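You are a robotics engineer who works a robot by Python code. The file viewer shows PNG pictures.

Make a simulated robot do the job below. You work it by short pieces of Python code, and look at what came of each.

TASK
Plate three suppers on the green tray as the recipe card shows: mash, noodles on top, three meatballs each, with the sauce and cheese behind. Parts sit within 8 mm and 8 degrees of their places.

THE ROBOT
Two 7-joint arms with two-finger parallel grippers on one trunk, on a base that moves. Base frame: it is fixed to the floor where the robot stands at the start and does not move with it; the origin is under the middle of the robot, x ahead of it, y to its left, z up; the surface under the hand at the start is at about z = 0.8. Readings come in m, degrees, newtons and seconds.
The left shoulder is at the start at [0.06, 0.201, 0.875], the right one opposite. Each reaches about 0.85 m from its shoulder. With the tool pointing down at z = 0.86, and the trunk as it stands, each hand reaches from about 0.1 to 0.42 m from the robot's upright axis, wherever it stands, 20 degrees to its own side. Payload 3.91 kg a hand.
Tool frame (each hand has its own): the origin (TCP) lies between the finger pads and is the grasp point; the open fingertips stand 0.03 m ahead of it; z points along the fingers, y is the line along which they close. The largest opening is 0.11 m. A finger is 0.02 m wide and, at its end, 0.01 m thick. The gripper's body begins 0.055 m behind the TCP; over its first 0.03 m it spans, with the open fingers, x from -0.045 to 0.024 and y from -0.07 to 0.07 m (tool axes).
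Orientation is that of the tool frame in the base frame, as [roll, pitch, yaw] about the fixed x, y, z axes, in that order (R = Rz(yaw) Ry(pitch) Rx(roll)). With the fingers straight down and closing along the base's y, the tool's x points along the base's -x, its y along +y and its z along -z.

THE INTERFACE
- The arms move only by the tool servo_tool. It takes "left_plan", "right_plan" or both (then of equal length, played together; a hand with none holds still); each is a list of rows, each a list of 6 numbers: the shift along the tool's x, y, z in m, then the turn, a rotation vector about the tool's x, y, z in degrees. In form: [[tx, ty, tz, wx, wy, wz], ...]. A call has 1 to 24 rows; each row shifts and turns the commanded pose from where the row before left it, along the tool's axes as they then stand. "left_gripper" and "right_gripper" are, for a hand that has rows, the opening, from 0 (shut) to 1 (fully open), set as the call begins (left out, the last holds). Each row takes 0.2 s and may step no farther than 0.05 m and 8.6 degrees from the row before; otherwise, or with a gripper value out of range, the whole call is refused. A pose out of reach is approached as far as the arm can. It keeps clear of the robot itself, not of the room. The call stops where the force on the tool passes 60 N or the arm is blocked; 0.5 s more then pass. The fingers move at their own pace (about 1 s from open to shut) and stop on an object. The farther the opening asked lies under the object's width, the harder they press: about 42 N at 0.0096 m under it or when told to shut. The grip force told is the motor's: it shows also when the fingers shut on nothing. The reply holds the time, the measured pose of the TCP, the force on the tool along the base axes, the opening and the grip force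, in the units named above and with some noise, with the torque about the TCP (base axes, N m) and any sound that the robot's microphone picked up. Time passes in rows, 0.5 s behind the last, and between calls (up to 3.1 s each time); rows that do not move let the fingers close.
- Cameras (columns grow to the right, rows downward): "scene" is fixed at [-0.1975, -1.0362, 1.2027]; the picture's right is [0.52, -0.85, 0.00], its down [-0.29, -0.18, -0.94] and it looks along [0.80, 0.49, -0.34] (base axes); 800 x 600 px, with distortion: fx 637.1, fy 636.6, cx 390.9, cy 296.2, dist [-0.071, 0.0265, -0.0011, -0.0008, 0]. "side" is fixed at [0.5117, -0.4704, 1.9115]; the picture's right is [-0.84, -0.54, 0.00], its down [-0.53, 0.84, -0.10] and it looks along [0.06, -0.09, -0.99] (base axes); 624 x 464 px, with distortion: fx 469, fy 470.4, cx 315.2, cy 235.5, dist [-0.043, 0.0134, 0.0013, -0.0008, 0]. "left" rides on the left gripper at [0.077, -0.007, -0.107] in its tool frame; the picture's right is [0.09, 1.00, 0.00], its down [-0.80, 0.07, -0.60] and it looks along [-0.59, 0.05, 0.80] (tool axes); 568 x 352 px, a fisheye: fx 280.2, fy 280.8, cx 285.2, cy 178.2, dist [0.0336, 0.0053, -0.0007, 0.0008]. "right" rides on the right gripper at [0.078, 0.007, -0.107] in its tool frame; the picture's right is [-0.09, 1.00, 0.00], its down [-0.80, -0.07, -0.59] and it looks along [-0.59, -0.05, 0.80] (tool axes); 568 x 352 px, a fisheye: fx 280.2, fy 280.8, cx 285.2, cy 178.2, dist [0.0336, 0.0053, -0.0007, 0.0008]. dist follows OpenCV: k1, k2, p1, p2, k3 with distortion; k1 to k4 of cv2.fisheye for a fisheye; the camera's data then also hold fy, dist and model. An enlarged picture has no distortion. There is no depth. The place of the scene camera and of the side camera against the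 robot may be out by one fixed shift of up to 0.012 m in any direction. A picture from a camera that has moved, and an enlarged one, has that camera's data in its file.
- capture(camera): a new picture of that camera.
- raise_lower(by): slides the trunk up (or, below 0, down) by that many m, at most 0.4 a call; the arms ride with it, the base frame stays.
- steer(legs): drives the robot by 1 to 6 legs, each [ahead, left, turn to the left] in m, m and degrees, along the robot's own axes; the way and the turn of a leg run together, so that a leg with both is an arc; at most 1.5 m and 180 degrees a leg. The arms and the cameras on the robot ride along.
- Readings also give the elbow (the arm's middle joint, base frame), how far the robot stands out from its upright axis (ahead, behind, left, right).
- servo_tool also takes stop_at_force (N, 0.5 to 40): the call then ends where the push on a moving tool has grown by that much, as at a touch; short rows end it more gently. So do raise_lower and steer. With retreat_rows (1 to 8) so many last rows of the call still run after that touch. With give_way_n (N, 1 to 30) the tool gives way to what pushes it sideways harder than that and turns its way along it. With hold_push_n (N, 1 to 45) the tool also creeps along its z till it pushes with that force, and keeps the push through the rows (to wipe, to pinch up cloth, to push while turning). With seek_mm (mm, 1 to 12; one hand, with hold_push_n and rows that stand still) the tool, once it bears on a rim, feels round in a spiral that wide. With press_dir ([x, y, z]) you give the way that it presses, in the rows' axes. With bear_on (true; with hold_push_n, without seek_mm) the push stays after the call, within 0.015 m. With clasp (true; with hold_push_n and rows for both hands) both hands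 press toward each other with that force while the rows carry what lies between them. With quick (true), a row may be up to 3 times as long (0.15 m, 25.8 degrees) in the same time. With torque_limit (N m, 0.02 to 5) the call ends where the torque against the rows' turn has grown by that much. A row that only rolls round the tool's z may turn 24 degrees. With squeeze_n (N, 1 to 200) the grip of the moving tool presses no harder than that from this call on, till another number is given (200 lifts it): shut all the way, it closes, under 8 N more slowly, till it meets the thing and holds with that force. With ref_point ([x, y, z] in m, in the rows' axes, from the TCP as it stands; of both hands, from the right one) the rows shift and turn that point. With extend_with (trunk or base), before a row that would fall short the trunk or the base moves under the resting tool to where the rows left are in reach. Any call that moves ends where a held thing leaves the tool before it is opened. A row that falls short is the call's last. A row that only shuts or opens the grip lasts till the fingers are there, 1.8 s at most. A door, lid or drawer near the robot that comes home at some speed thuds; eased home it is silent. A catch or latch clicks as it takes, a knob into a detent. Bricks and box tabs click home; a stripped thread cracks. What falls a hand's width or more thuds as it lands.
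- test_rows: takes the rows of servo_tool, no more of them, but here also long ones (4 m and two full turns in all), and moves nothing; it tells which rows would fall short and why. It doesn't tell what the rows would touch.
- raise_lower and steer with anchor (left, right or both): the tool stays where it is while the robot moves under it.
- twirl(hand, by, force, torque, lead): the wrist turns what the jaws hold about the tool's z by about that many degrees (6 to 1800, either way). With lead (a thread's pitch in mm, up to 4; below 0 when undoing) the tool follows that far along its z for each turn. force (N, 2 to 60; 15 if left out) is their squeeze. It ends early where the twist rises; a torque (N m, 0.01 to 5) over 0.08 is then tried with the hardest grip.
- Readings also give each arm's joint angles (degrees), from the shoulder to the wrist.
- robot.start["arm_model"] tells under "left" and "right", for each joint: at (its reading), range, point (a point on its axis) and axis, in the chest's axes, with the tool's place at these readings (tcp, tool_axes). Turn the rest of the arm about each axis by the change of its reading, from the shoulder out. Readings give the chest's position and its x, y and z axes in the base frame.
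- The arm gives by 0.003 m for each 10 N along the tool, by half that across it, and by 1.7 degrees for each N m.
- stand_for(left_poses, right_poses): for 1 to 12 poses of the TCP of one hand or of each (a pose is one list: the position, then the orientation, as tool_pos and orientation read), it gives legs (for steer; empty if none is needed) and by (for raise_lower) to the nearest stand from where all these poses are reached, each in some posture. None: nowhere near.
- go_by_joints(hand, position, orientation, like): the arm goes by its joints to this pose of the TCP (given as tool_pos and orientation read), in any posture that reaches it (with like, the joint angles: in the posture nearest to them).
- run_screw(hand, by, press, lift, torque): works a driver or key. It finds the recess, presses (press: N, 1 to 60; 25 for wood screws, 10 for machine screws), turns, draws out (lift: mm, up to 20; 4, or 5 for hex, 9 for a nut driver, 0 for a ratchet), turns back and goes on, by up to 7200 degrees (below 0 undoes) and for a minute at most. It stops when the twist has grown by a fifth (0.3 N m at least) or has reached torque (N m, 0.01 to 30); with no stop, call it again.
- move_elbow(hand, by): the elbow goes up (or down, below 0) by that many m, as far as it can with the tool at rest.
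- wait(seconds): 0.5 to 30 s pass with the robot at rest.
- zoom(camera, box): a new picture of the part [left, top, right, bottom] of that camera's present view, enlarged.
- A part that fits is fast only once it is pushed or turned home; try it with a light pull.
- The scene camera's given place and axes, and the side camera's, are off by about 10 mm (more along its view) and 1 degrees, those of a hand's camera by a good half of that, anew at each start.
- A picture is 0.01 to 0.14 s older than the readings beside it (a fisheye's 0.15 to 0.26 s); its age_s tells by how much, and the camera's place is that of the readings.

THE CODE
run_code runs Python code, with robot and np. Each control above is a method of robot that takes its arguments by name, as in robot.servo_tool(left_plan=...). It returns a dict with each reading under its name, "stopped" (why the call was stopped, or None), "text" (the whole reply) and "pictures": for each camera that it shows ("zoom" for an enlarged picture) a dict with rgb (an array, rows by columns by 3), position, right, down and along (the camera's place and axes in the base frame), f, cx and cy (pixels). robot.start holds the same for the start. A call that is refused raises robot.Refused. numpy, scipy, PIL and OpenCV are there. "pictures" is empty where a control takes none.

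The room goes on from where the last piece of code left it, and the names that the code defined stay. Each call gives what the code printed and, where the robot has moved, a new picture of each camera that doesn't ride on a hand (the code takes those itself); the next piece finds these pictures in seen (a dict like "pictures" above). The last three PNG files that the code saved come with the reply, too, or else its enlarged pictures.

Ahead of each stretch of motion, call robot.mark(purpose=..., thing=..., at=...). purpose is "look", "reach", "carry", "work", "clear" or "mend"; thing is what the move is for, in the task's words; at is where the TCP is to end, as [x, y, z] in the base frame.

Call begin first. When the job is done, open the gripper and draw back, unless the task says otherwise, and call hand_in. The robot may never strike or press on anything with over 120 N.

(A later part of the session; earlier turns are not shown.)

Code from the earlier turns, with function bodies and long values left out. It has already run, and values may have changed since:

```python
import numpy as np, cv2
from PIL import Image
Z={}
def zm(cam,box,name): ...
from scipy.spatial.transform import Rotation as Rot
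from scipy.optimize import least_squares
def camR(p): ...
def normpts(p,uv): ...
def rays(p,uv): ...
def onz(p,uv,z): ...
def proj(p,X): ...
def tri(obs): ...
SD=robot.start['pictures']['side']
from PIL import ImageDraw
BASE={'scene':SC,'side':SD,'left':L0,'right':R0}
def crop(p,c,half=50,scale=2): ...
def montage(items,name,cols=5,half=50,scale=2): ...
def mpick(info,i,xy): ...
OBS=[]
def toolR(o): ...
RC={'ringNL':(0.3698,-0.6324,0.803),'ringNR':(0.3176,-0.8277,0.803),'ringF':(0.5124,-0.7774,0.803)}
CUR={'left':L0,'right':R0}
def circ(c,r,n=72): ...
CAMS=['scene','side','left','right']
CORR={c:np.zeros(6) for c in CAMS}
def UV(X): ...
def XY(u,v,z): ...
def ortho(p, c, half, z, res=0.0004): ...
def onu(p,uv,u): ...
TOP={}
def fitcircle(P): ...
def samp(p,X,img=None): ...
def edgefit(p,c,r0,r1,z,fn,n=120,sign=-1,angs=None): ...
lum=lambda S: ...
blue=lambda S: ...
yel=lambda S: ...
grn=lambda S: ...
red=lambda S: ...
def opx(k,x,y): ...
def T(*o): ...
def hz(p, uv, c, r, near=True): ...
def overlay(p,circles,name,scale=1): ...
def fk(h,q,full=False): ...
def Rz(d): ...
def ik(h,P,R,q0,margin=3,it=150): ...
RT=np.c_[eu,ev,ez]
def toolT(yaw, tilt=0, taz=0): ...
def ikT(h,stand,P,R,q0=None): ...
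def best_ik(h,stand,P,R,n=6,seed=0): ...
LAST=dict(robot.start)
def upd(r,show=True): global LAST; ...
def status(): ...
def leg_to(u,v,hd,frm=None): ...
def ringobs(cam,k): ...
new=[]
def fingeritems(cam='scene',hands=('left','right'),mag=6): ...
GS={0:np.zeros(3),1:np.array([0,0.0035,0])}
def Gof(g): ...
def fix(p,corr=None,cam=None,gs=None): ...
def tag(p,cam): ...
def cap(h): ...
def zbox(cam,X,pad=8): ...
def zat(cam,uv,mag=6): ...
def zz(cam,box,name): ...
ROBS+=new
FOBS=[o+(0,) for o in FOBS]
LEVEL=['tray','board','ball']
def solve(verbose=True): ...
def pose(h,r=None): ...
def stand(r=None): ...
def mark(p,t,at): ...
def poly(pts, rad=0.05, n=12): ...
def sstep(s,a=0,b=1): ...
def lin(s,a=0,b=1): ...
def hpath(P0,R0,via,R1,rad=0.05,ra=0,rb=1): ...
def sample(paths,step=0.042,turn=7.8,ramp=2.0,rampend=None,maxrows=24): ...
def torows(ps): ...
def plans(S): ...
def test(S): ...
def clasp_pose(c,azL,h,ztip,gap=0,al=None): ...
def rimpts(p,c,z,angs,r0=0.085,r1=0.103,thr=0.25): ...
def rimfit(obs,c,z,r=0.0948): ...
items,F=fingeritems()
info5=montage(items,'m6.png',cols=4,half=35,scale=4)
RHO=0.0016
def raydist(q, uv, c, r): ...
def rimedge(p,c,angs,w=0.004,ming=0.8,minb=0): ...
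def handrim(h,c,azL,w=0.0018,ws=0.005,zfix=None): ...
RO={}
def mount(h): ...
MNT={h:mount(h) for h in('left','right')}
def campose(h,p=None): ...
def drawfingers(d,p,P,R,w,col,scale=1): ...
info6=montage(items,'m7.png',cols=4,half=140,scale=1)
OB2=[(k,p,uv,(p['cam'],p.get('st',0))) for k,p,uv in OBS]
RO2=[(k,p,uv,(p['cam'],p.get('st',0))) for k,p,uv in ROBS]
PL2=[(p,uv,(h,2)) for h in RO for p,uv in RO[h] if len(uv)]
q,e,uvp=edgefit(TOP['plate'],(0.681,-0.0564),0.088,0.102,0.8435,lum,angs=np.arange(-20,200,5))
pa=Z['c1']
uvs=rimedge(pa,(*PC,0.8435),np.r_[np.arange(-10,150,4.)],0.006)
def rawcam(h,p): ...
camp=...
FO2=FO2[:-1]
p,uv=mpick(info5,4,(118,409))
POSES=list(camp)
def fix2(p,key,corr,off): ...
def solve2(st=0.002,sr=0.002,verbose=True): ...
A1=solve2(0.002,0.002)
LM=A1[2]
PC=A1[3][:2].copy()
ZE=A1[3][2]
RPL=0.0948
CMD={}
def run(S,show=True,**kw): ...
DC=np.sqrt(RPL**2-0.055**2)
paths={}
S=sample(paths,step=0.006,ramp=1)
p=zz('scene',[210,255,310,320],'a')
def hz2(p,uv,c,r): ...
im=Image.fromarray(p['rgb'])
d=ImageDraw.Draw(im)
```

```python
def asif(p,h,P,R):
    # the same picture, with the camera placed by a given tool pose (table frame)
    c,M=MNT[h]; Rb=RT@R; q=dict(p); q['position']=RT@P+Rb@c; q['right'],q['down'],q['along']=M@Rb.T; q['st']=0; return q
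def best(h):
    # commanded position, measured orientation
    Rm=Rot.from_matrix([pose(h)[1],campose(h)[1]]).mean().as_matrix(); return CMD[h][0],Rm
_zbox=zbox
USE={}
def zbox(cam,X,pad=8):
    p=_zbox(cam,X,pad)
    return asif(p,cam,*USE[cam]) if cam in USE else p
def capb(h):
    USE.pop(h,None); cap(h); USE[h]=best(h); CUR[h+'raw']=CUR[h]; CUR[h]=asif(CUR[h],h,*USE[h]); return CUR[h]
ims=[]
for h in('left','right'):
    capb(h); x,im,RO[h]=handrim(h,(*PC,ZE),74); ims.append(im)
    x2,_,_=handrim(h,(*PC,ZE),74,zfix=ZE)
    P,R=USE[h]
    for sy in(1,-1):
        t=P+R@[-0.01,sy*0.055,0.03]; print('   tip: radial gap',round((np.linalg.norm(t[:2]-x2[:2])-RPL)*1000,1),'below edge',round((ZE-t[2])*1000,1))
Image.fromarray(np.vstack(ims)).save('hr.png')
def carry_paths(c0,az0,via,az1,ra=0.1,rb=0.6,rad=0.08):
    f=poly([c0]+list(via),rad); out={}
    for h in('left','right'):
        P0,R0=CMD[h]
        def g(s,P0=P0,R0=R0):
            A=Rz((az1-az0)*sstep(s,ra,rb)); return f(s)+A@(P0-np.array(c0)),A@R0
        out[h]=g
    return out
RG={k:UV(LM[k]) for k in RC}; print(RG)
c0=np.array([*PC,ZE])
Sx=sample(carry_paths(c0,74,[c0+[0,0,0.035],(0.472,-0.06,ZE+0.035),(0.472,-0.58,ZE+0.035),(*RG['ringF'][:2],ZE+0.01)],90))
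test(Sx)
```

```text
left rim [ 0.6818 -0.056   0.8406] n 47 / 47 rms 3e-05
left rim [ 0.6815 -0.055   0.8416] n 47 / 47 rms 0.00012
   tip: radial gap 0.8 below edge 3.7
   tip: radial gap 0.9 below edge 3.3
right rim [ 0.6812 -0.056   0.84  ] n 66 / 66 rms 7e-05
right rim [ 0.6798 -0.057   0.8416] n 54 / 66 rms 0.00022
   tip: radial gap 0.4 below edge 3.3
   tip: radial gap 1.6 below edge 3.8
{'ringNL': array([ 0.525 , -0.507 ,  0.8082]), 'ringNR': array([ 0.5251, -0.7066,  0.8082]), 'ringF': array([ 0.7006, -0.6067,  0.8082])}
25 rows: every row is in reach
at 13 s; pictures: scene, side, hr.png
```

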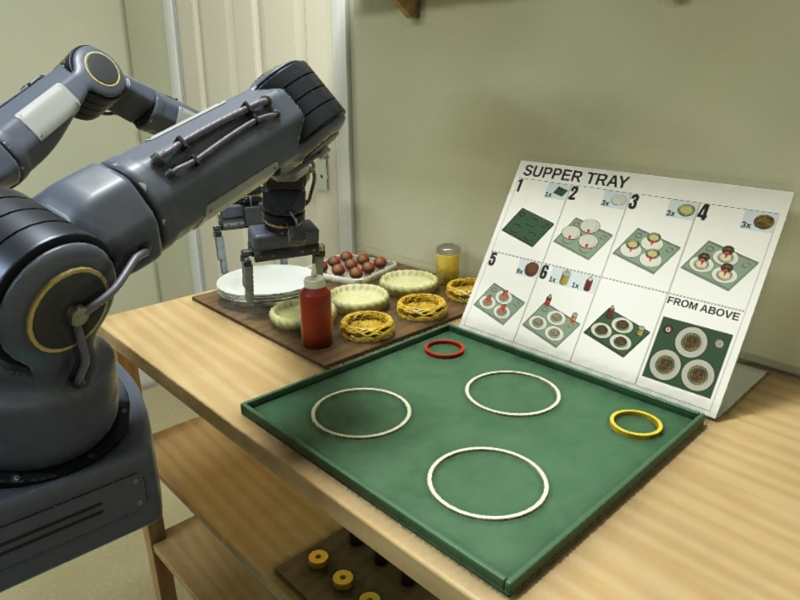

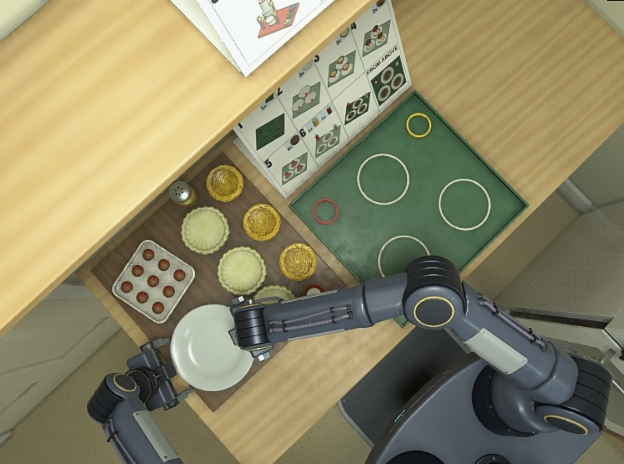

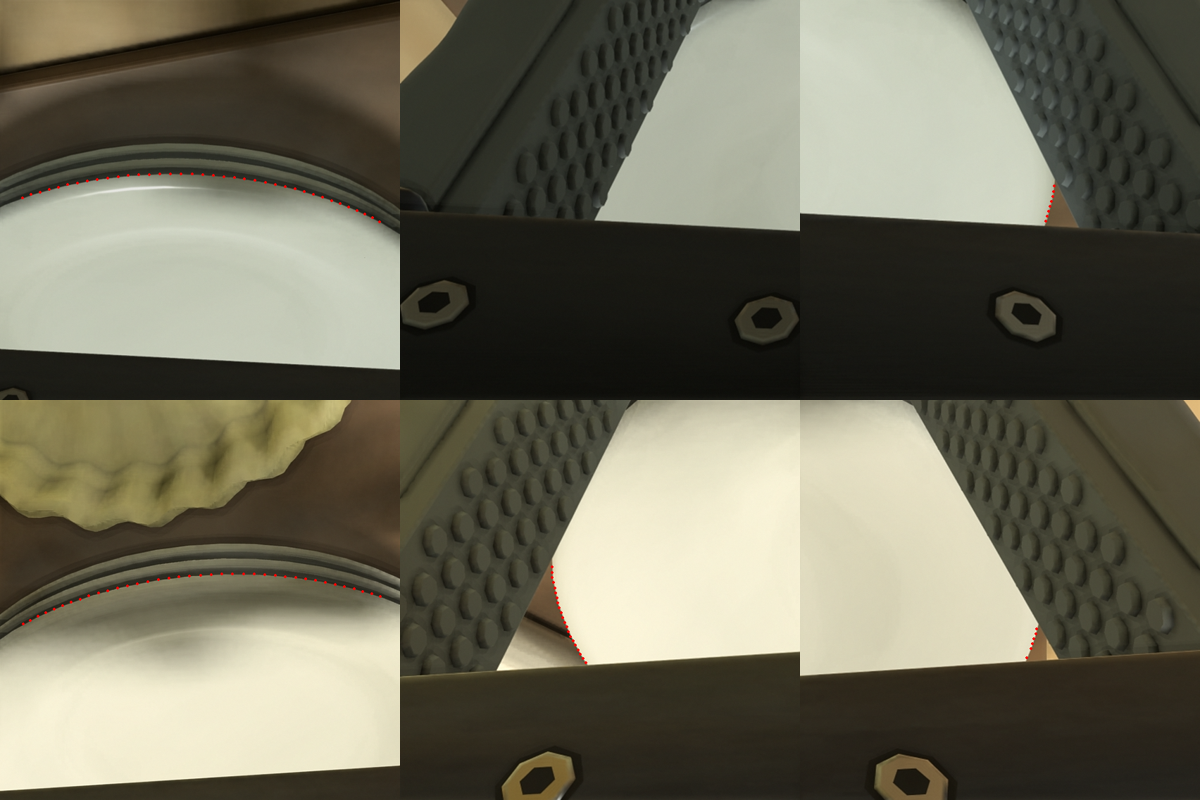

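```python
def clasp_rows(S):
    mid=(S['left'][0][0]+S['right'][0][0])/2; pl={}
    for h in S:
        P0,R0=S[h][0]; r=R0.T@(mid-P0); pl[h+'_plan']=torows([(P+R@r,R) for P,R in S[h]])
        if h=='right': ref=[float(x) for x in r]
    return pl,ref
def crun(S,F=10,**kw):
    pl,ref=clasp_rows(S); assert len(pl['left_plan'])<=24
    r=upd(robot.servo_tool(**pl,clasp=True,hold_push_n=F,ref_point=ref,**kw))
    for h in S:
        CMD[h]=S[h][-1]; P,R=pose(h); print('   ',h,'reading-plan mm',((P-CMD[h][0])*1000).round(1),'deg',np.degrees(Rot.from_matrix(R@CMD[h][1].T).as_rotvec()).round(2))
    return r
USE.clear()
mark('work','clasp the top plate by its rim',CMD['right'][0])
S={h:[CMD[h]]*7 for h in('left','right')}
crun(S,10)
p=zz('scene',[210,255,310,320],'a')
```

```text
t 14.4 stopped None stand [ 0.1188 -0.3189 -0.1764  1.0639] [0.029, -0.3405, -15.2]
  left [0.7072 0.0317 0.8657] z [-0.06  -0.183 -0.981] yaw 74.0 F [ 3.8  8.8 -1. ] M [ 0.23 -0.06  0.04] w 0.11 g 0.0 q [23, 56, 10, 58, -20, 68, -115]
  right [ 0.6586 -0.1428  0.8651] z [ 0.049  0.188 -0.981] yaw -105.7 F [-4.2 -9.9  2.1] M [-0.23  0.12  0.1 ] w 0.1102 g 0.1 q [-20, 80, 34, 54, -50, 62, -17]
   ["left joints allow a turn about the tool's z of: [70.0, -320.0]", "right joints allow a turn about the tool's z of: [220.0, -160.0]"]
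    left reading-plan mm [-0.7 -3.8  0.3] deg [ 0.97  0.13 -0.04]
    right reading-plan mm [ 3.3  5.3 -0.3] deg [-0.72  0.41  0.38]
at 14 s; pictures: scene, side, a.png
```

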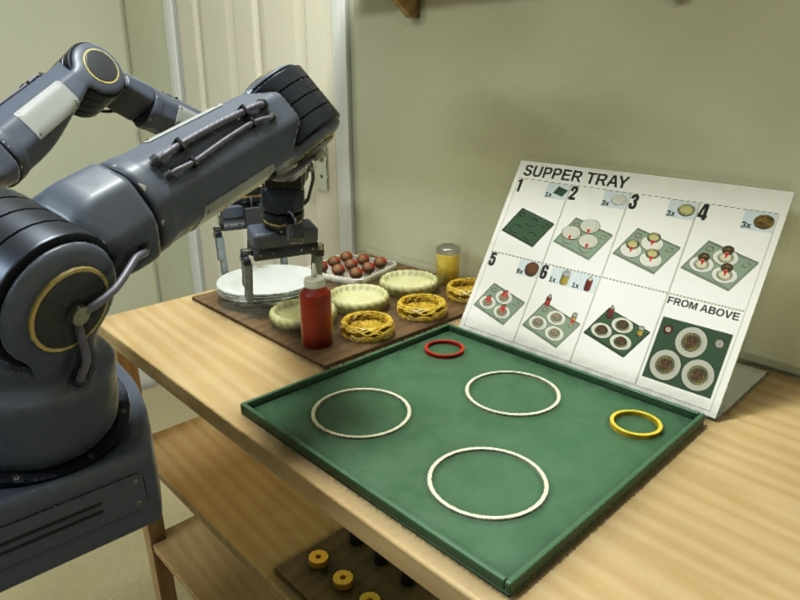

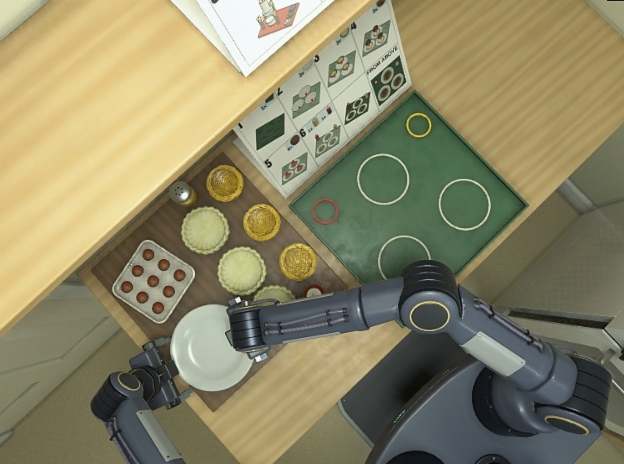

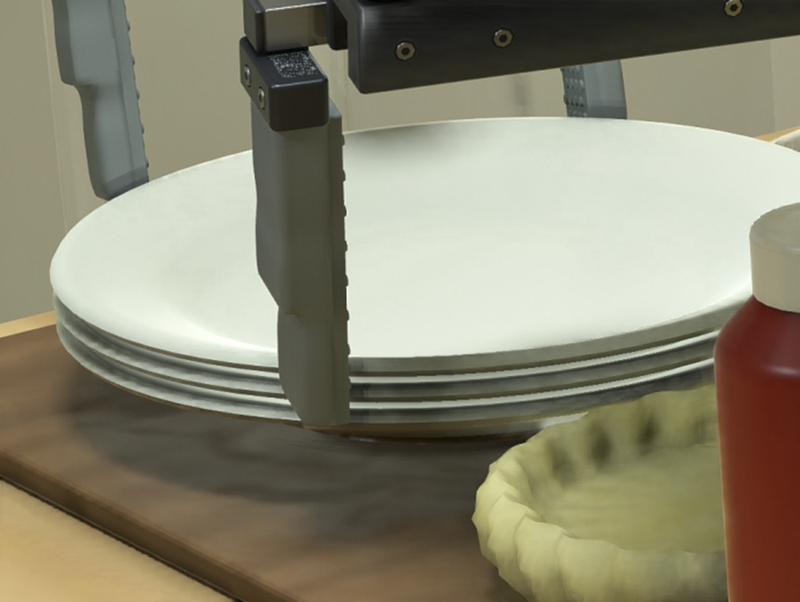

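```python
def inward(d):
    a=CMD['right'][0]-CMD['left'][0]; a[2]=0; a/=np.linalg.norm(a)
    CMD['left']=(CMD['left'][0]+a*d,CMD['left'][1]); CMD['right']=(CMD['right'][0]-a*d,CMD['right'][1])
inward(0.0045)
c0=np.array([*PC,ZE])
S=sample(carry_paths(c0,74,[c0+[0,0,0.03]],74),step=0.008,ramp=2,rampend=1)
mark('carry','first plate',S['right'][-1][0])
crun(S,10)
p=zz('scene',[205,240,325,330],'a')
```

```text
t 16.1 stopped None stand [ 0.1191 -0.3188 -0.1764  1.0639] [0.029, -0.3405, -15.2]
  left [0.7062 0.031  0.8957] z [-0.06  -0.183 -0.981] yaw 74.0 F [ 3.3  9.8 -0.9] M [ 0.27 -0.1   0.  ] w 0.11 g 0.0 q [22, 53, 10, 57, -19, 71, -115]
  right [ 0.6581 -0.1436  0.8935] z [ 0.051  0.182 -0.982] yaw -105.7 F [ -2.7 -10.1  -0.7] M [-0.24  0.11  0.15] w 0.1102 g 0.2 q [-21, 77, 34, 54, -49, 65, -18]
   ["left joints allow a turn about the tool's z of: [70.0, -320.0]", "right joints allow a turn about the tool's z of: [220.0, -160.0]"]
    left reading-plan mm [-0.5 -0.1  0.3] deg [ 0.97  0.13 -0.04]
    right reading-plan mm [ 1.5  0.2 -1.9] deg [-1.06  0.3   0.34]
at 16 s; pictures: scene, side, a.png
```

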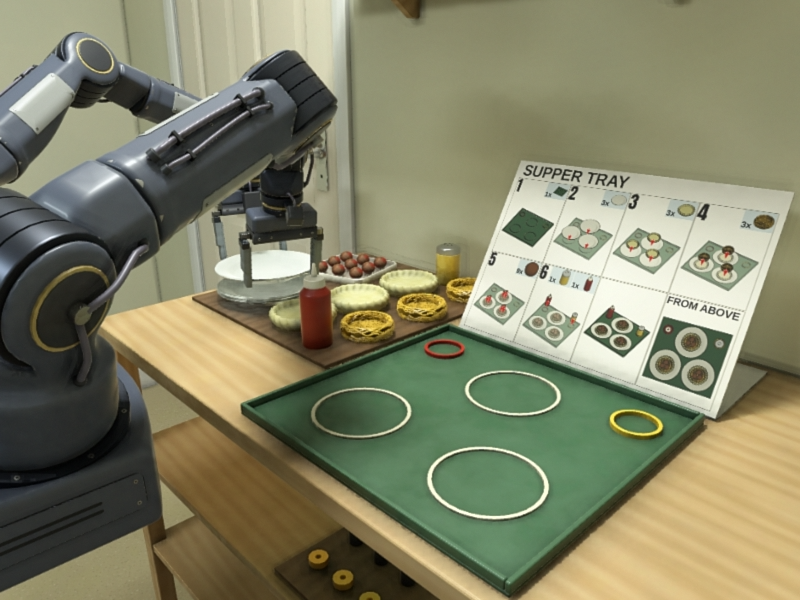

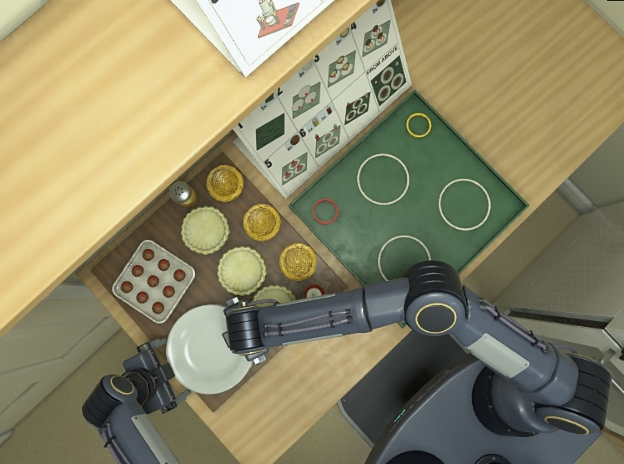

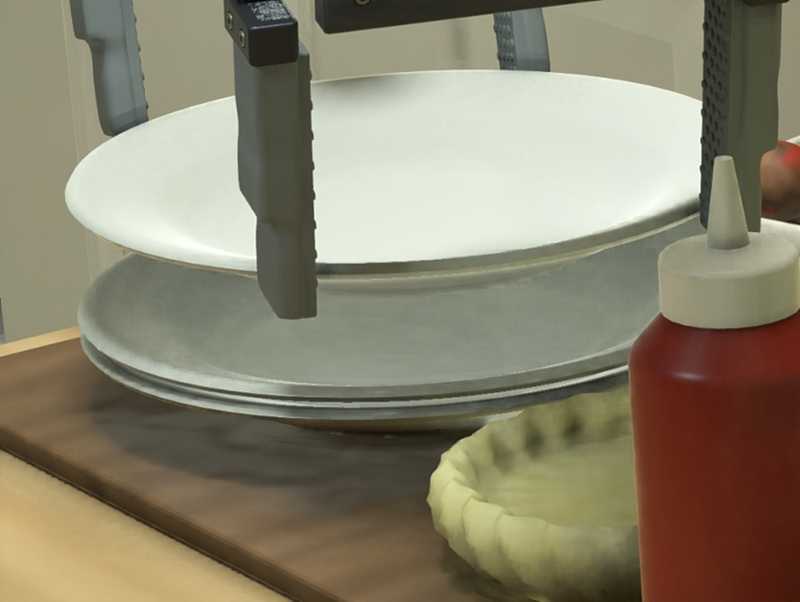

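```python
BOT=UV(LM['tip'])[:2]
def platefit(c,cam='scene',angs=np.arange(0,360,4.),w=0.006):
    p=zbox(cam,circ(XY(*c),RPL+0.01),6); uv=rimedge(p,c,angs,w,1.5); return p,uv
def jointfit(obs,c,zfix=None):
    res=lambda x:np.r_[np.concatenate([raydist(fix(p),uv,x,RPL-RHO)-RHO for p,uv in obs if len(uv)]),0 if zfix is None else (x[2]-zfix)*30]
    f=least_squares(res,np.array(c,float),loss='cauchy',f_scale=0.0003,x_scale=0.001); print('fit',f.x.round(4),(np.abs(f.fun)<0.0005).sum(),'/',len(f.fun)); return f.x
c=c0+[0,0,0.03]
x=jointfit([platefit(c,'scene',np.arange(-10,190,3.)),platefit(c,'side',np.arange(-30,200,3.))],c)
def clearance(S,obst,rad):
    m=9
    for i in range(len(S['left'])):
        mid=(S['left'][i][0]+S['right'][i][0])/2; m=min(m,np.linalg.norm(mid[:2]-obst)-RPL-rad)
        for h in S:
            P,R=S[h][i]
            for x_ in(-0.02,0.01,0.035):
                for y_ in np.linspace(-0.072,0.072,9): m=min(m,np.linalg.norm((P+R@[x_,y_,0])[:2]-obst)-rad)
    return m
ZC=ZE+0.03
paths=carry_paths(c,74,[(0.468,-0.075,ZC),(0.468,-0.56,ZC),(*RG['ringF'][:2],ZC)],90,ra=0.05,rb=0.45,rad=[0.11,0.10])
S=sample(paths,step=0.028,ramp=3); print(len(S['left'])-1,clearance(S,BOT,0.0234))
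paths=carry_paths(c,74,[(0.468,-0.075,ZC),(0.468,-0.47,ZC)],90,ra=0.05,rb=0.6,rad=[0.11])
S=sample(paths,step=0.028,ramp=3,rampend=2); print(len(S['left'])-1,clearance(S,BOT,0.0234))
if clearance(S,BOT,0.0234)>0.012 and len(S['left'])<=25:
    mark('carry','first plate',S['right'][-1][0]); crun(S,10)
    c=np.array((0.468,-0.47,ZC)); p=zbox('scene',circ(XY(*c),RPL+0.02),15); Image.fromarray(p['rgb']).save('a.png')
```

```text
fit [ 0.6816 -0.0561  0.8709] 99 / 121
35 0.026571237078620445
24 0.026170410753175864
t 21.3 stopped None stand [ 0.1182 -0.3222 -0.1709  1.0645] [0.029, -0.3405, -15.2]
  left [ 0.4689 -0.4173  0.8954] z [-0.003 -0.203 -0.979] yaw 89.6 F [-0.8  0.5  0.7] M [-0.03 -0.01 -0.01] w 0.11 g 0.1 q [-35, 48, 7, 107, -22, 32, -31]
  right [ 0.4703 -0.5255  0.8958] z [ 0.007  0.211 -0.977] yaw -90.0 F [-0.8 -0.7  0. ] M [0.   0.02 0.02] w 0.1102 g 0.1 q [39, 28, 39, 126, -42, 39, -59]
   ["left joints allow a turn about the tool's z of: [170.0, -270.0]", "right joints allow a turn about the tool's z of: [330.0, -130.0]"]
    left reading-plan mm [  0.9 -38.3   0. ] deg [ 0.3   0.1  -0.38]
    right reading-plan mm [ 2.3 35.5  0.4] deg [ 0.2  -0.39 -0.04]
at 21 s; pictures: scene, side, a.png
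```

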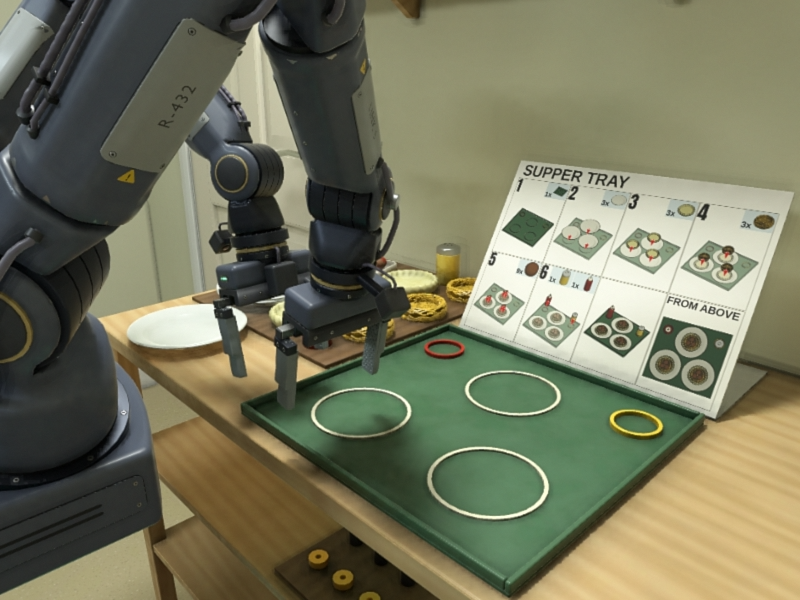

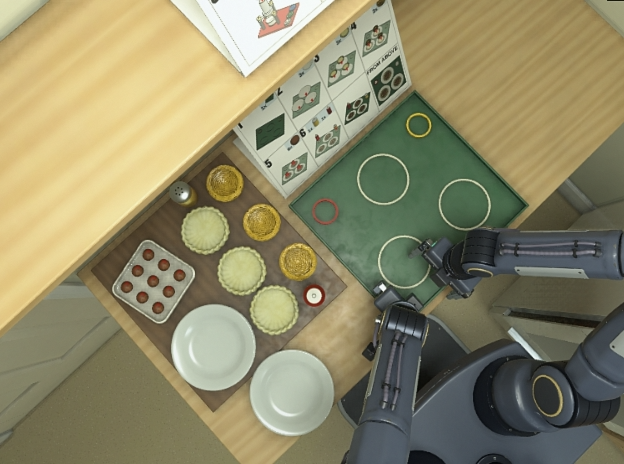

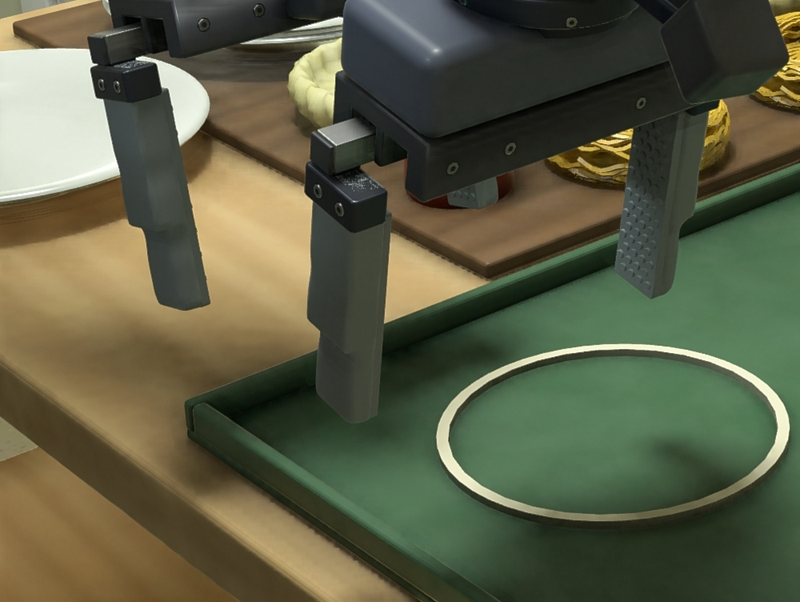

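```python
print(LAST['text'])
USE.clear()
X=UV(onz(fix(SD),[(292,392.5)],0.823))[0]; print(X)
ob=platefit(X,'side',np.arange(0,360,3.),0.008)
P1C=jointfit([ob,platefit(X,'scene',np.r_[np.arange(20,260,3.)],0.008)],X)
Image.fromarray(ob[0]['rgb']).save('a.png')
st2=jointfit([platefit((*PC,ZE-0.006),'side',np.arange(-30,200,3.))],(*PC,ZE-0.006),zfix=ZE-0.006)
p=zz('scene',[115,270,275,370],'b')
p=zz('side',[80,140,360,440],'c')
```

```text
clock: 21.3
left_tool_pos: [0.3455, -0.5241, 0.8954]
left_orientation: [-179.9, 11.7, 74.7]
left_ft_force: [-0.6, 0.7, 0.7]
left_torque: [-0.03, 0.0, -0.01]
left_width: 0.11
left_finger_force: 0.1
left_joint angles: [-35.2, 48.4, 7.0, 106.6, -21.8, 32.5, -30.9]
left_elbow: [0.3243, -0.2724, 1.3255]
right_tool_pos: [0.3189, -0.629, 0.8958]
right_orientation: [-179.6, 12.2, -104.9]
right_ft_force: [-1.0, -0.5, 0.0]
right_torque: [0.01, 0.02, 0.02]
right_width: 0.1102
right_finger_force: 0.1
right_joint angles: [39.2, 27.6, 39.3, 126.1, -42.1, 38.9, -58.7]
right_elbow: [0.1, -0.7724, 1.3083]
left joints allow a turn about the tool's z of: [170.0, -270.0]
right joints allow a turn about the tool's z of: [330.0, -130.0]
trunk travel left (down, up): [-0.507, 0.083]
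robot x, y, heading: [0.029, -0.3405, -15.2]
stands out: [0.423, 0.287, 0.297, 0.475]
chest position: [0.0311, -0.3418, 1.0645]
chest axes: [[0.9654, -0.2607, -0.0017], [0.2607, 0.9654, 0.0011], [0.0013, -0.0015, 1.0]]
[ 0.4871 -0.1167  0.823 ]
fit [ 0.4879 -0.1164  0.8221] 139 / 147
fit [ 0.6817 -0.0559  0.8356] 76 / 78
at 21 s; pictures: a.png, b.png, c.png
```

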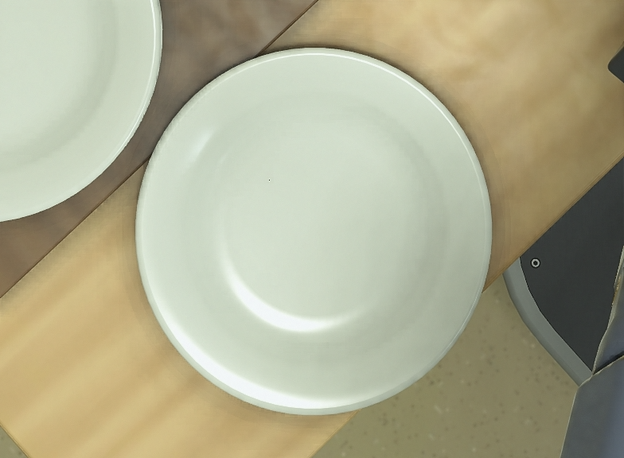

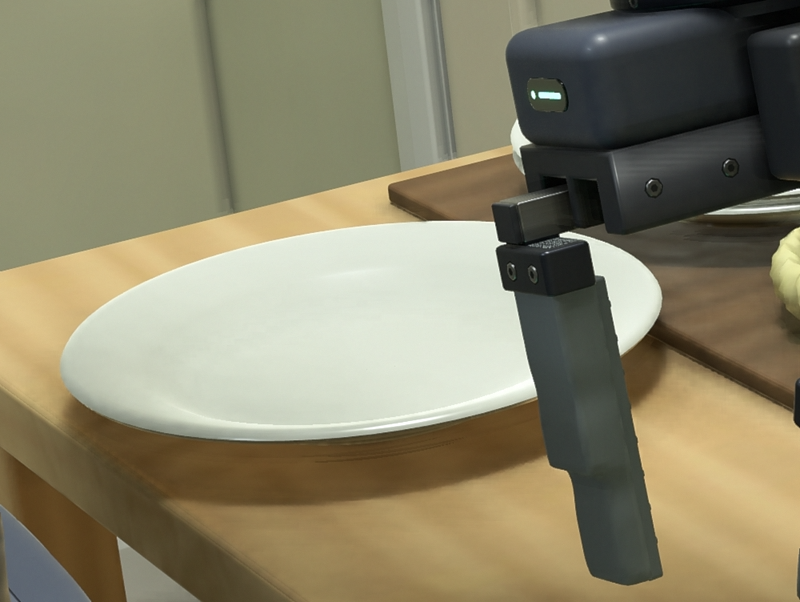

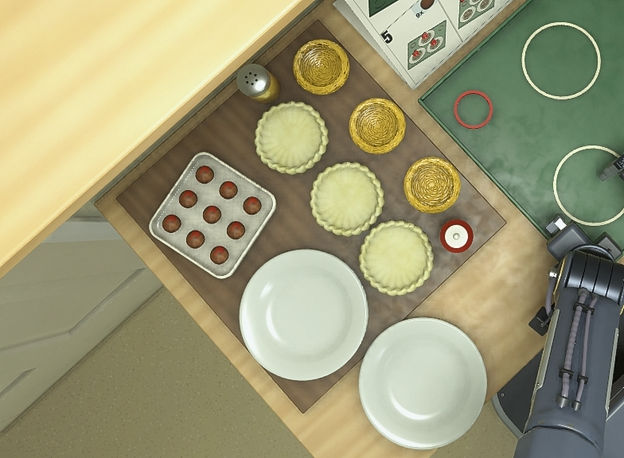

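```python
def clasp_pose(c,azL,h,depth,gap=0,al=18):
    a=azL if h=='left' else azL-180
    R=toolT(a,al,a+180); d=np.array([np.cos(np.radians(a)),np.sin(np.radians(a)),0])
    tip=np.array([c[0],c[1],c[2]-depth])+d*(DC+gap-depth*np.tan(np.radians(al)))
    return tip-R@[-0.01,0,0.03],R
def resync(h,k=1.0,rot=False):
    USE.pop(h,None); cap(h); P=(pose(h)[0]+campose(h)[0])/2
    R=Rot.from_matrix([pose(h)[1],campose(h)[1]]).mean().as_matrix() if rot else CMD[h][1]
    CMD[h]=(CMD[h][0]+k*(P-CMD[h][0]),R)
for h in('left','right'): resync(h); print(CMD[h][0])
paths={}
for h in('left','right'):
    P0,R0=CMD[h]; P1,R1=clasp_pose(P1C,90,h,0.009,0.004); up=P1-R1[:,2]*0.055
    mid=np.array([0.465,P0[1]+0.5*(up[1]-P0[1]),0.897])
    paths[h]=hpath(P0,R0,[mid,up,P1],R1,rad=[0.1,(0.05,0.025)],rb=0.7)
S=sample(paths,step=0.035,ramp=2,rampend=5); test(S); print(clearance(S,BOT,0.0234))
for h in S: print(np.array([p[0] for p in S[h]]).round(3)[-9:].tolist())
c=P1C+[0,0,0.03]
CM0=dict(CMD)
for h in S: CMD[h]=(S[h][-1][0]+[0,0,0.03],S[h][-1][1])
Sx=sample(carry_paths(c,90,[(0.475,-0.2,c[2]),(0.475,-0.55,c[2]),(*RG['ringF'][:2],c[2])],90,rad=[0.05,0.1])); print(clearance(Sx,BOT,0.0234))
CMD.update(CM0)
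for h in S:
    q=LAST[h+'_joint angles']
    for P,R in Sx[h][::4]+[Sx[h][-1]]:
        q,e,pts=ikT(h,stand(),P,R,q); print(h,P.round(2),q.round(),round(e*1000))
```

```text
[ 0.469  -0.4186  0.8954]
[ 0.4698 -0.525   0.8956]
17 rows: every row is in reach
0.02541070349739683
[[0.472, -0.146, 0.895], [0.476, -0.112, 0.894], [0.48, -0.077, 0.893], [0.483, -0.043, 0.892], [0.487, -0.016, 0.885], [0.488, -0.011, 0.865], [0.488, -0.015, 0.851], [0.488, -0.018, 0.842], [0.488, -0.019, 0.839]]
[[0.474, -0.32, 0.895], [0.478, -0.294, 0.894], [0.482, -0.268, 0.892], [0.486, -0.243, 0.886], [0.488, -0.226, 0.874], [0.488, -0.22, 0.859], [0.488, -0.216, 0.848], [0.488, -0.214, 0.841], [0.488, -0.213, 0.839]]
0.01963402762734454
left [ 0.49 -0.02  0.87] [  42.   28.   19.  115.  -17.   39. -102.] 0
left [ 0.48 -0.14  0.87] [ 22.  30.  16. 125. -22.  27. -79.] 0
left [ 0.48 -0.3   0.87] [-12.  41.   9. 121. -23.  20. -49.] 0
left [ 0.52 -0.45  0.87] [-30.  57.   9.  97. -20.  29. -38.] 0
left [ 0.67 -0.5   0.87] [-25.  77.  13.  52. -18.  54. -50.] 0
left [ 0.7  -0.51  0.87] [-26.  83.  14.  37. -18.  62. -53.] 0
right [ 0.49 -0.21  0.87] [-13.  58.  30. 105. -54.  34. -10.] 0
right [ 0.48 -0.33  0.87] [  3.  47.  31. 120. -55.  30. -20.] 0
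right [ 0.48 -0.49  0.87] [ 39.  37.  40. 125. -47.  34. -54.] 0
right [ 0.52 -0.64  0.87] [ 61.  39.  46. 107. -39.  50. -85.] 0
right [ 0.67 -0.7   0.87] [ 45.  57.  43.  66. -40.  70. -93.] 0
right [ 0.7  -0.7   0.87] [ 41.  62.  43.  54. -40.  75. -96.] 0
at 21 s; pictures: scene, side
```

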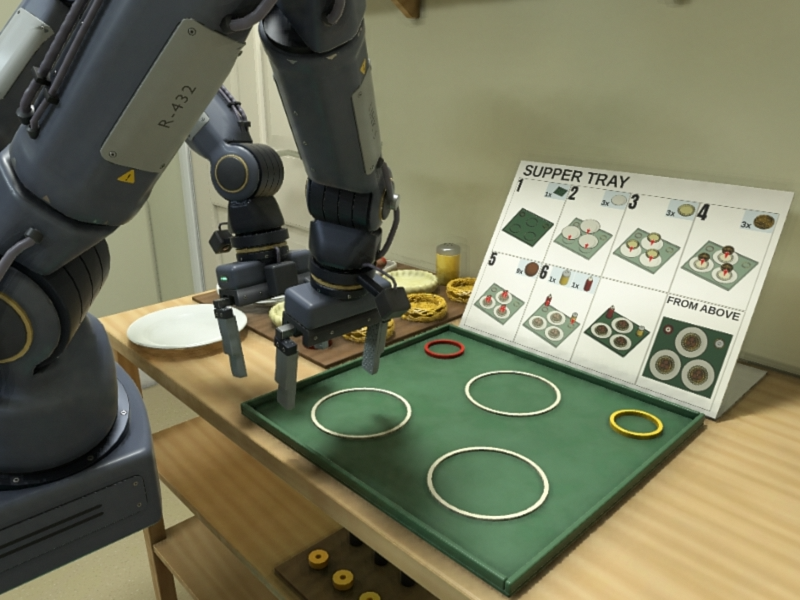

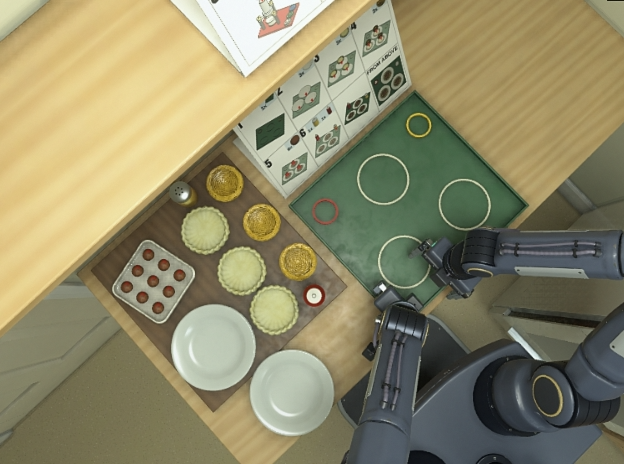

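```python
mark('mend','first plate',S['right'][-1][0])
run(S)
ims=[]
def checkgap(c,az,zfix=True):
    ims=[]; out={}
    for h in('left','right'):
        capb(h); x2,im,_=handrim(h,c,az,w=0.0028,zfix=c[2] if zfix else None); ims.append(im); P,R=USE[h]; out[h]=x2
        for sy in(1,-1):
            t=P+R@[-0.01,sy*0.055,0.03]; k=(t[2]-x2[2])/R[2,2]; e=t-R[:,2]*k
            print('   finger: gap',round((np.linalg.norm(e[:2]-x2[:2])-RPL)*1000,1),'tip below edge',round((x2[2]-t[2])*1000,1))
    Image.fromarray(np.vstack(ims)).save('hr.png'); USE.clear(); return out
o=checkgap(P1C,90)
def scenecheck(c,name='a'):
    p=zbox('scene',np.r_[circ(XY(*c),RPL+0.02),circ(XY(c[0],c[1],c[2]+0.03),RPL+0.02)],6)
    im=Image.fromarray(p['rgb']); d=ImageDraw.Draw(im)
    for h in('left','right'): drawfingers(d,p,*CMD[h],0.111,'red')
    for x,y in proj(fix(p),circ(XY(*c),RPL,90)): d.point([x,y],fill='blue')
    im.save(name+'.png'); return p
p=scenecheck(P1C)
```

```text
t 25.2 stopped None stand [ 0.1192 -0.3205 -0.1709  1.0615] [0.029, -0.3405, -15.2]
  left [ 0.4888 -0.0159  0.8384] z [ 0.    -0.306 -0.952] yaw 89.7 F [ 0.6 -0.8 -0.3] M [-0.   -0.02  0.02] w 0.11 g 0.1 q [40, 32, 14, 115, -17, 34, -104]
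  right [ 0.4878 -0.2125  0.8383] z [ 0.004  0.306 -0.952] yaw -89.8 F [-0.2  0.7 -0.6] M [0.   0.   0.01] w 0.1102 g 0.1 q [-16, 61, 25, 105, -55, 30, -10]
   ["left joints allow a turn about the tool's z of: [110.0, -340.0]", "right joints allow a turn about the tool's z of: [280.0, -170.0]"]
    left reading-plan mm [ 1.   3.4 -0.1] deg [ 0.2  -0.1  -0.23]
    right reading-plan mm [-0.1  0.9 -0.2] deg [-0.2  -0.29  0.15]
left rim [ 0.4866 -0.1176  0.8221] n 54 / 61 rms 0.00014
   finger: gap 4.8 tip below edge 9.0
   finger: gap 3.9 tip below edge 9.2
right rim [ 0.4862 -0.1182  0.8221] n 55 / 111 rms 0.00016
   finger: gap 1.1 tip below edge 9.3
   finger: gap 2.7 tip below edge 8.9
at 25 s; pictures: scene, side, hr.png, a.png
```

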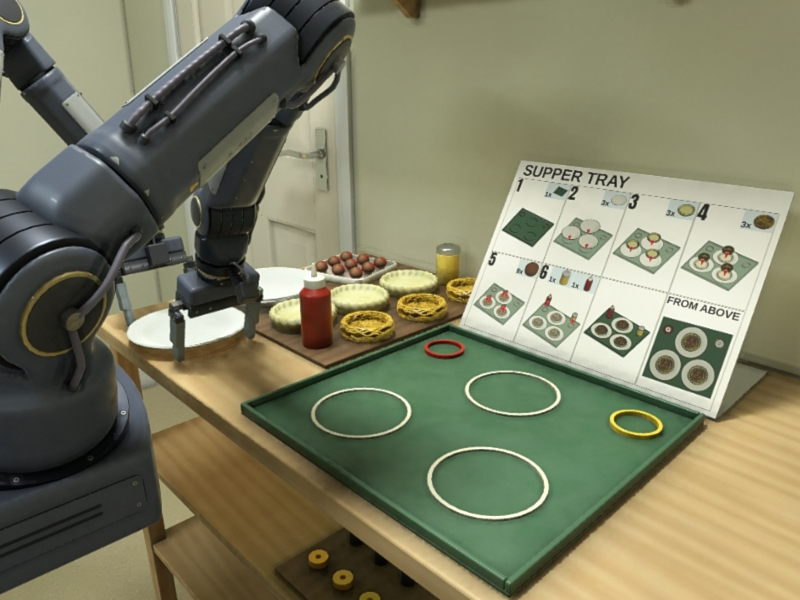

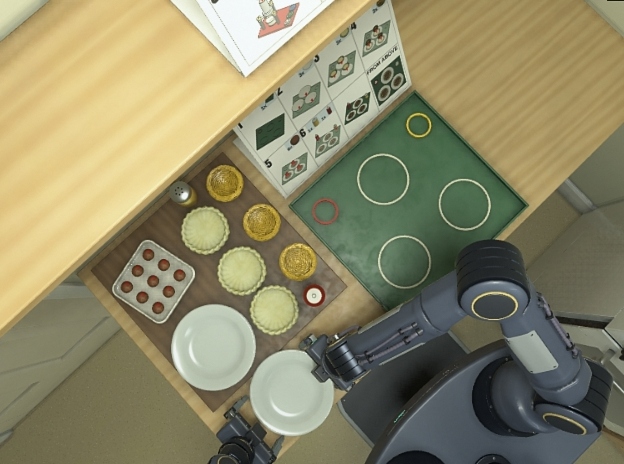

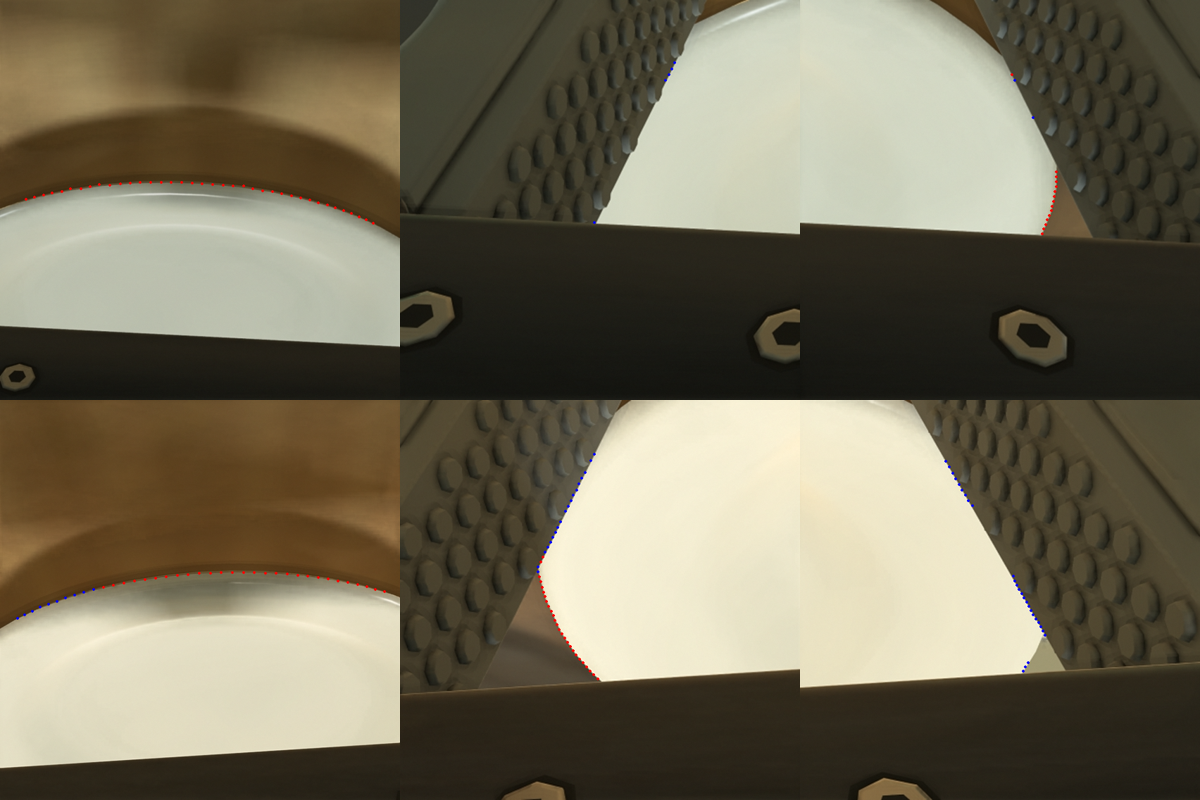

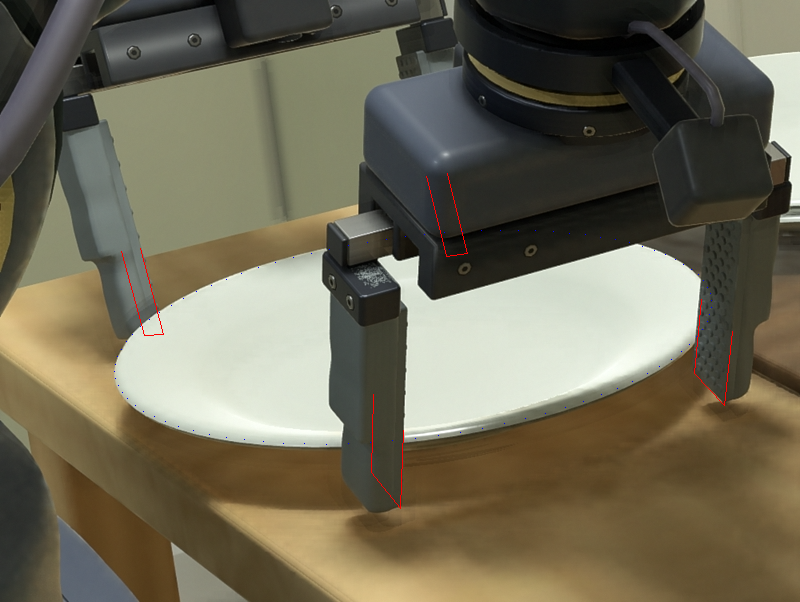

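```python
for h in CMD: CMD[h]=(CMD[h][0]+[0.0013,0.0014,0],CMD[h][1])
def concat(*Ss): return {h:sum([S_[h][(1 if i else 0):] for i,S_ in enumerate(Ss)],[]) for h in Ss[0]}
S=concat({h:[CMD[h]]*7 for h in('left','right')},sample(carry_paths(P1C,90,[P1C+[0,0,0.03]],90),step=0.009,ramp=2,rampend=1))
mark('mend','first plate',S['right'][-1][0])
crun(S,18)
c=P1C+[0,0,0.03]
x=jointfit([platefit(c,'scene',np.arange(-10,360,3.)),platefit(c,'side',np.arange(0,360,3.))],c)
p=scenecheck(x)
```

```text
t 27.9 stopped None stand [ 0.1194 -0.3205 -0.1764  1.0615] [0.029, -0.3405, -15.2]
  left [ 0.4897 -0.0213  0.8687] z [ 0.004 -0.287 -0.958] yaw 89.8 F [-0.1 18.8 -0.6] M [ 0.36  0.01 -0.07] w 0.11 g 1.0 q [38, 27, 15, 116, -16, 38, -101]
  right [ 0.4878 -0.2074  0.8675] z [-0.005  0.284 -0.959] yaw -89.8 F [ -0.4 -18.7  -1.2] M [-0.33 -0.05  0.09] w 0.1102 g 0.2 q [-17, 58, 28, 104, -51, 35, -11]
   ["left joints allow a turn about the tool's z of: [110.0, -340.0]", "right joints allow a turn about the tool's z of: [270.0, -170.0]"]
    left reading-plan mm [ 0.6 -3.3  0.2] deg [ 1.3  -0.29 -0.07]
    right reading-plan mm [-1.4  4.7 -1. ] deg [-1.5   0.19  0.3 ]
fit [ 0.4889 -0.1145  0.8505] 118 / 201
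at 28 s; pictures: scene, side, a.png
```

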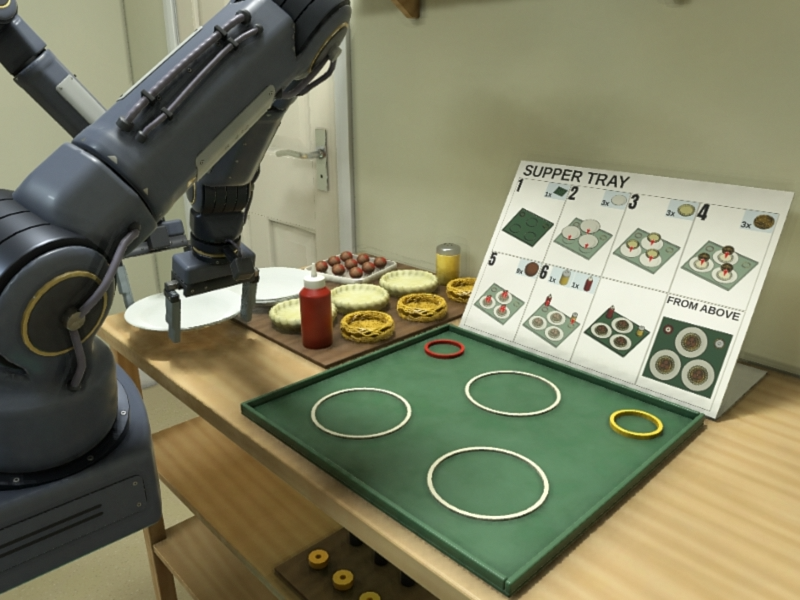

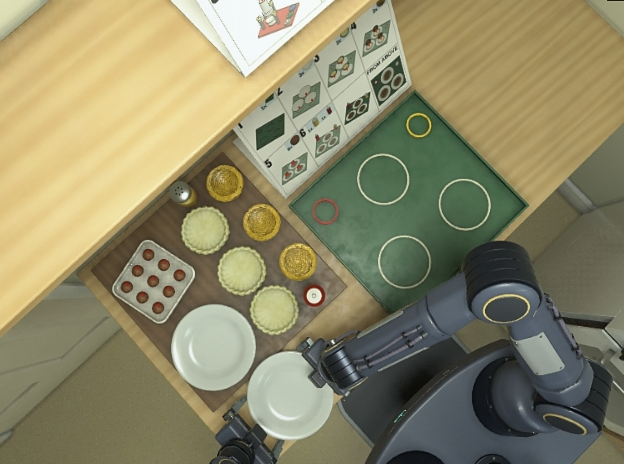

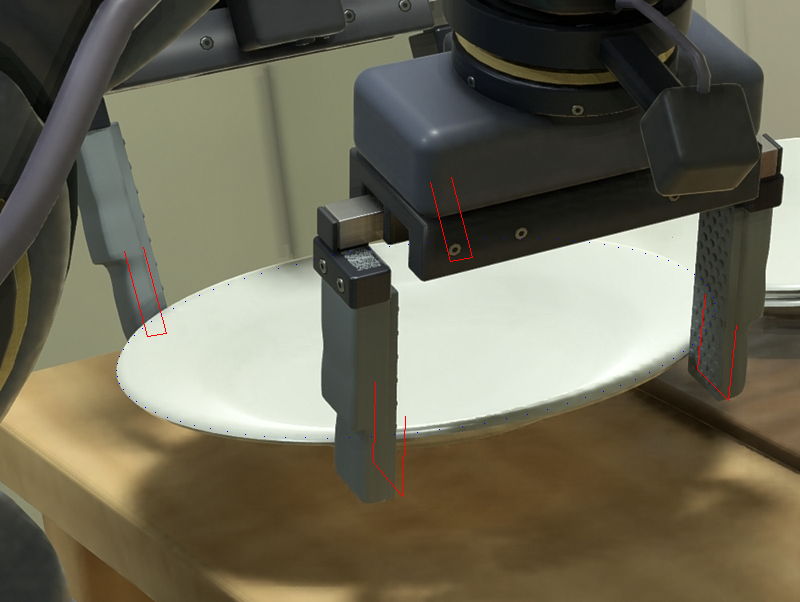

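```python
inward(0.004)
c=np.array([0.4889,-0.1145,0.8505]); ZC=0.8505
c1=np.array((0.482,-0.44,ZC))
S=sample(carry_paths(c,90,[(0.474,-0.24,ZC),(0.474,-0.38,ZC),c1],90,rad=[0.06,0.04]),step=0.0165,ramp=4,rampend=3); print(len(S['left'])-1,clearance(S,BOT,0.0234))
mark('carry','first plate',S['right'][-1][0]); crun(S,18)
x=jointfit([platefit(c1,'scene',np.arange(-10,360,3.)),platefit(c1,'side',np.arange(0,360,3.))],c1)
p=scenecheck(x)
```

```text
24 0.019768195723806257
t 33.2 stopped None stand [ 0.1192 -0.3222 -0.1709  1.0627] [0.029, -0.3405, -15.2]
  left [ 0.4816 -0.3588  0.8714] z [-0.001 -0.302 -0.953] yaw 89.7 F [-0.5  1.5  3.3] M [0.02 0.06 0.03] w 0.11 g 0.0 q [-23, 46, 6, 115, -19, 22, -45]
  right [ 0.4822 -0.5244  0.8703] z [ 0.004  0.307 -0.952] yaw -89.8 F [-0.4  0.4  0.1] M [ 0.02 -0.01  0.02] w 0.1102 g 0.0 q [43, 34, 39, 123, -41, 36, -64]
   ["left joints allow a turn about the tool's z of: [170.0, -290.0]", "right joints allow a turn about the tool's z of: [330.0, -130.0]"]
    left reading-plan mm [ -0.7 -11.3   2.9] deg [ 0.4  -0.   -0.26]
    right reading-plan mm [-0.1  9.2  1.8] deg [-0.1  -0.29  0.15]
fit [ 0.4806 -0.4434  0.8375] 72 / 133
at 33 s; pictures: scene, side, a.png
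```

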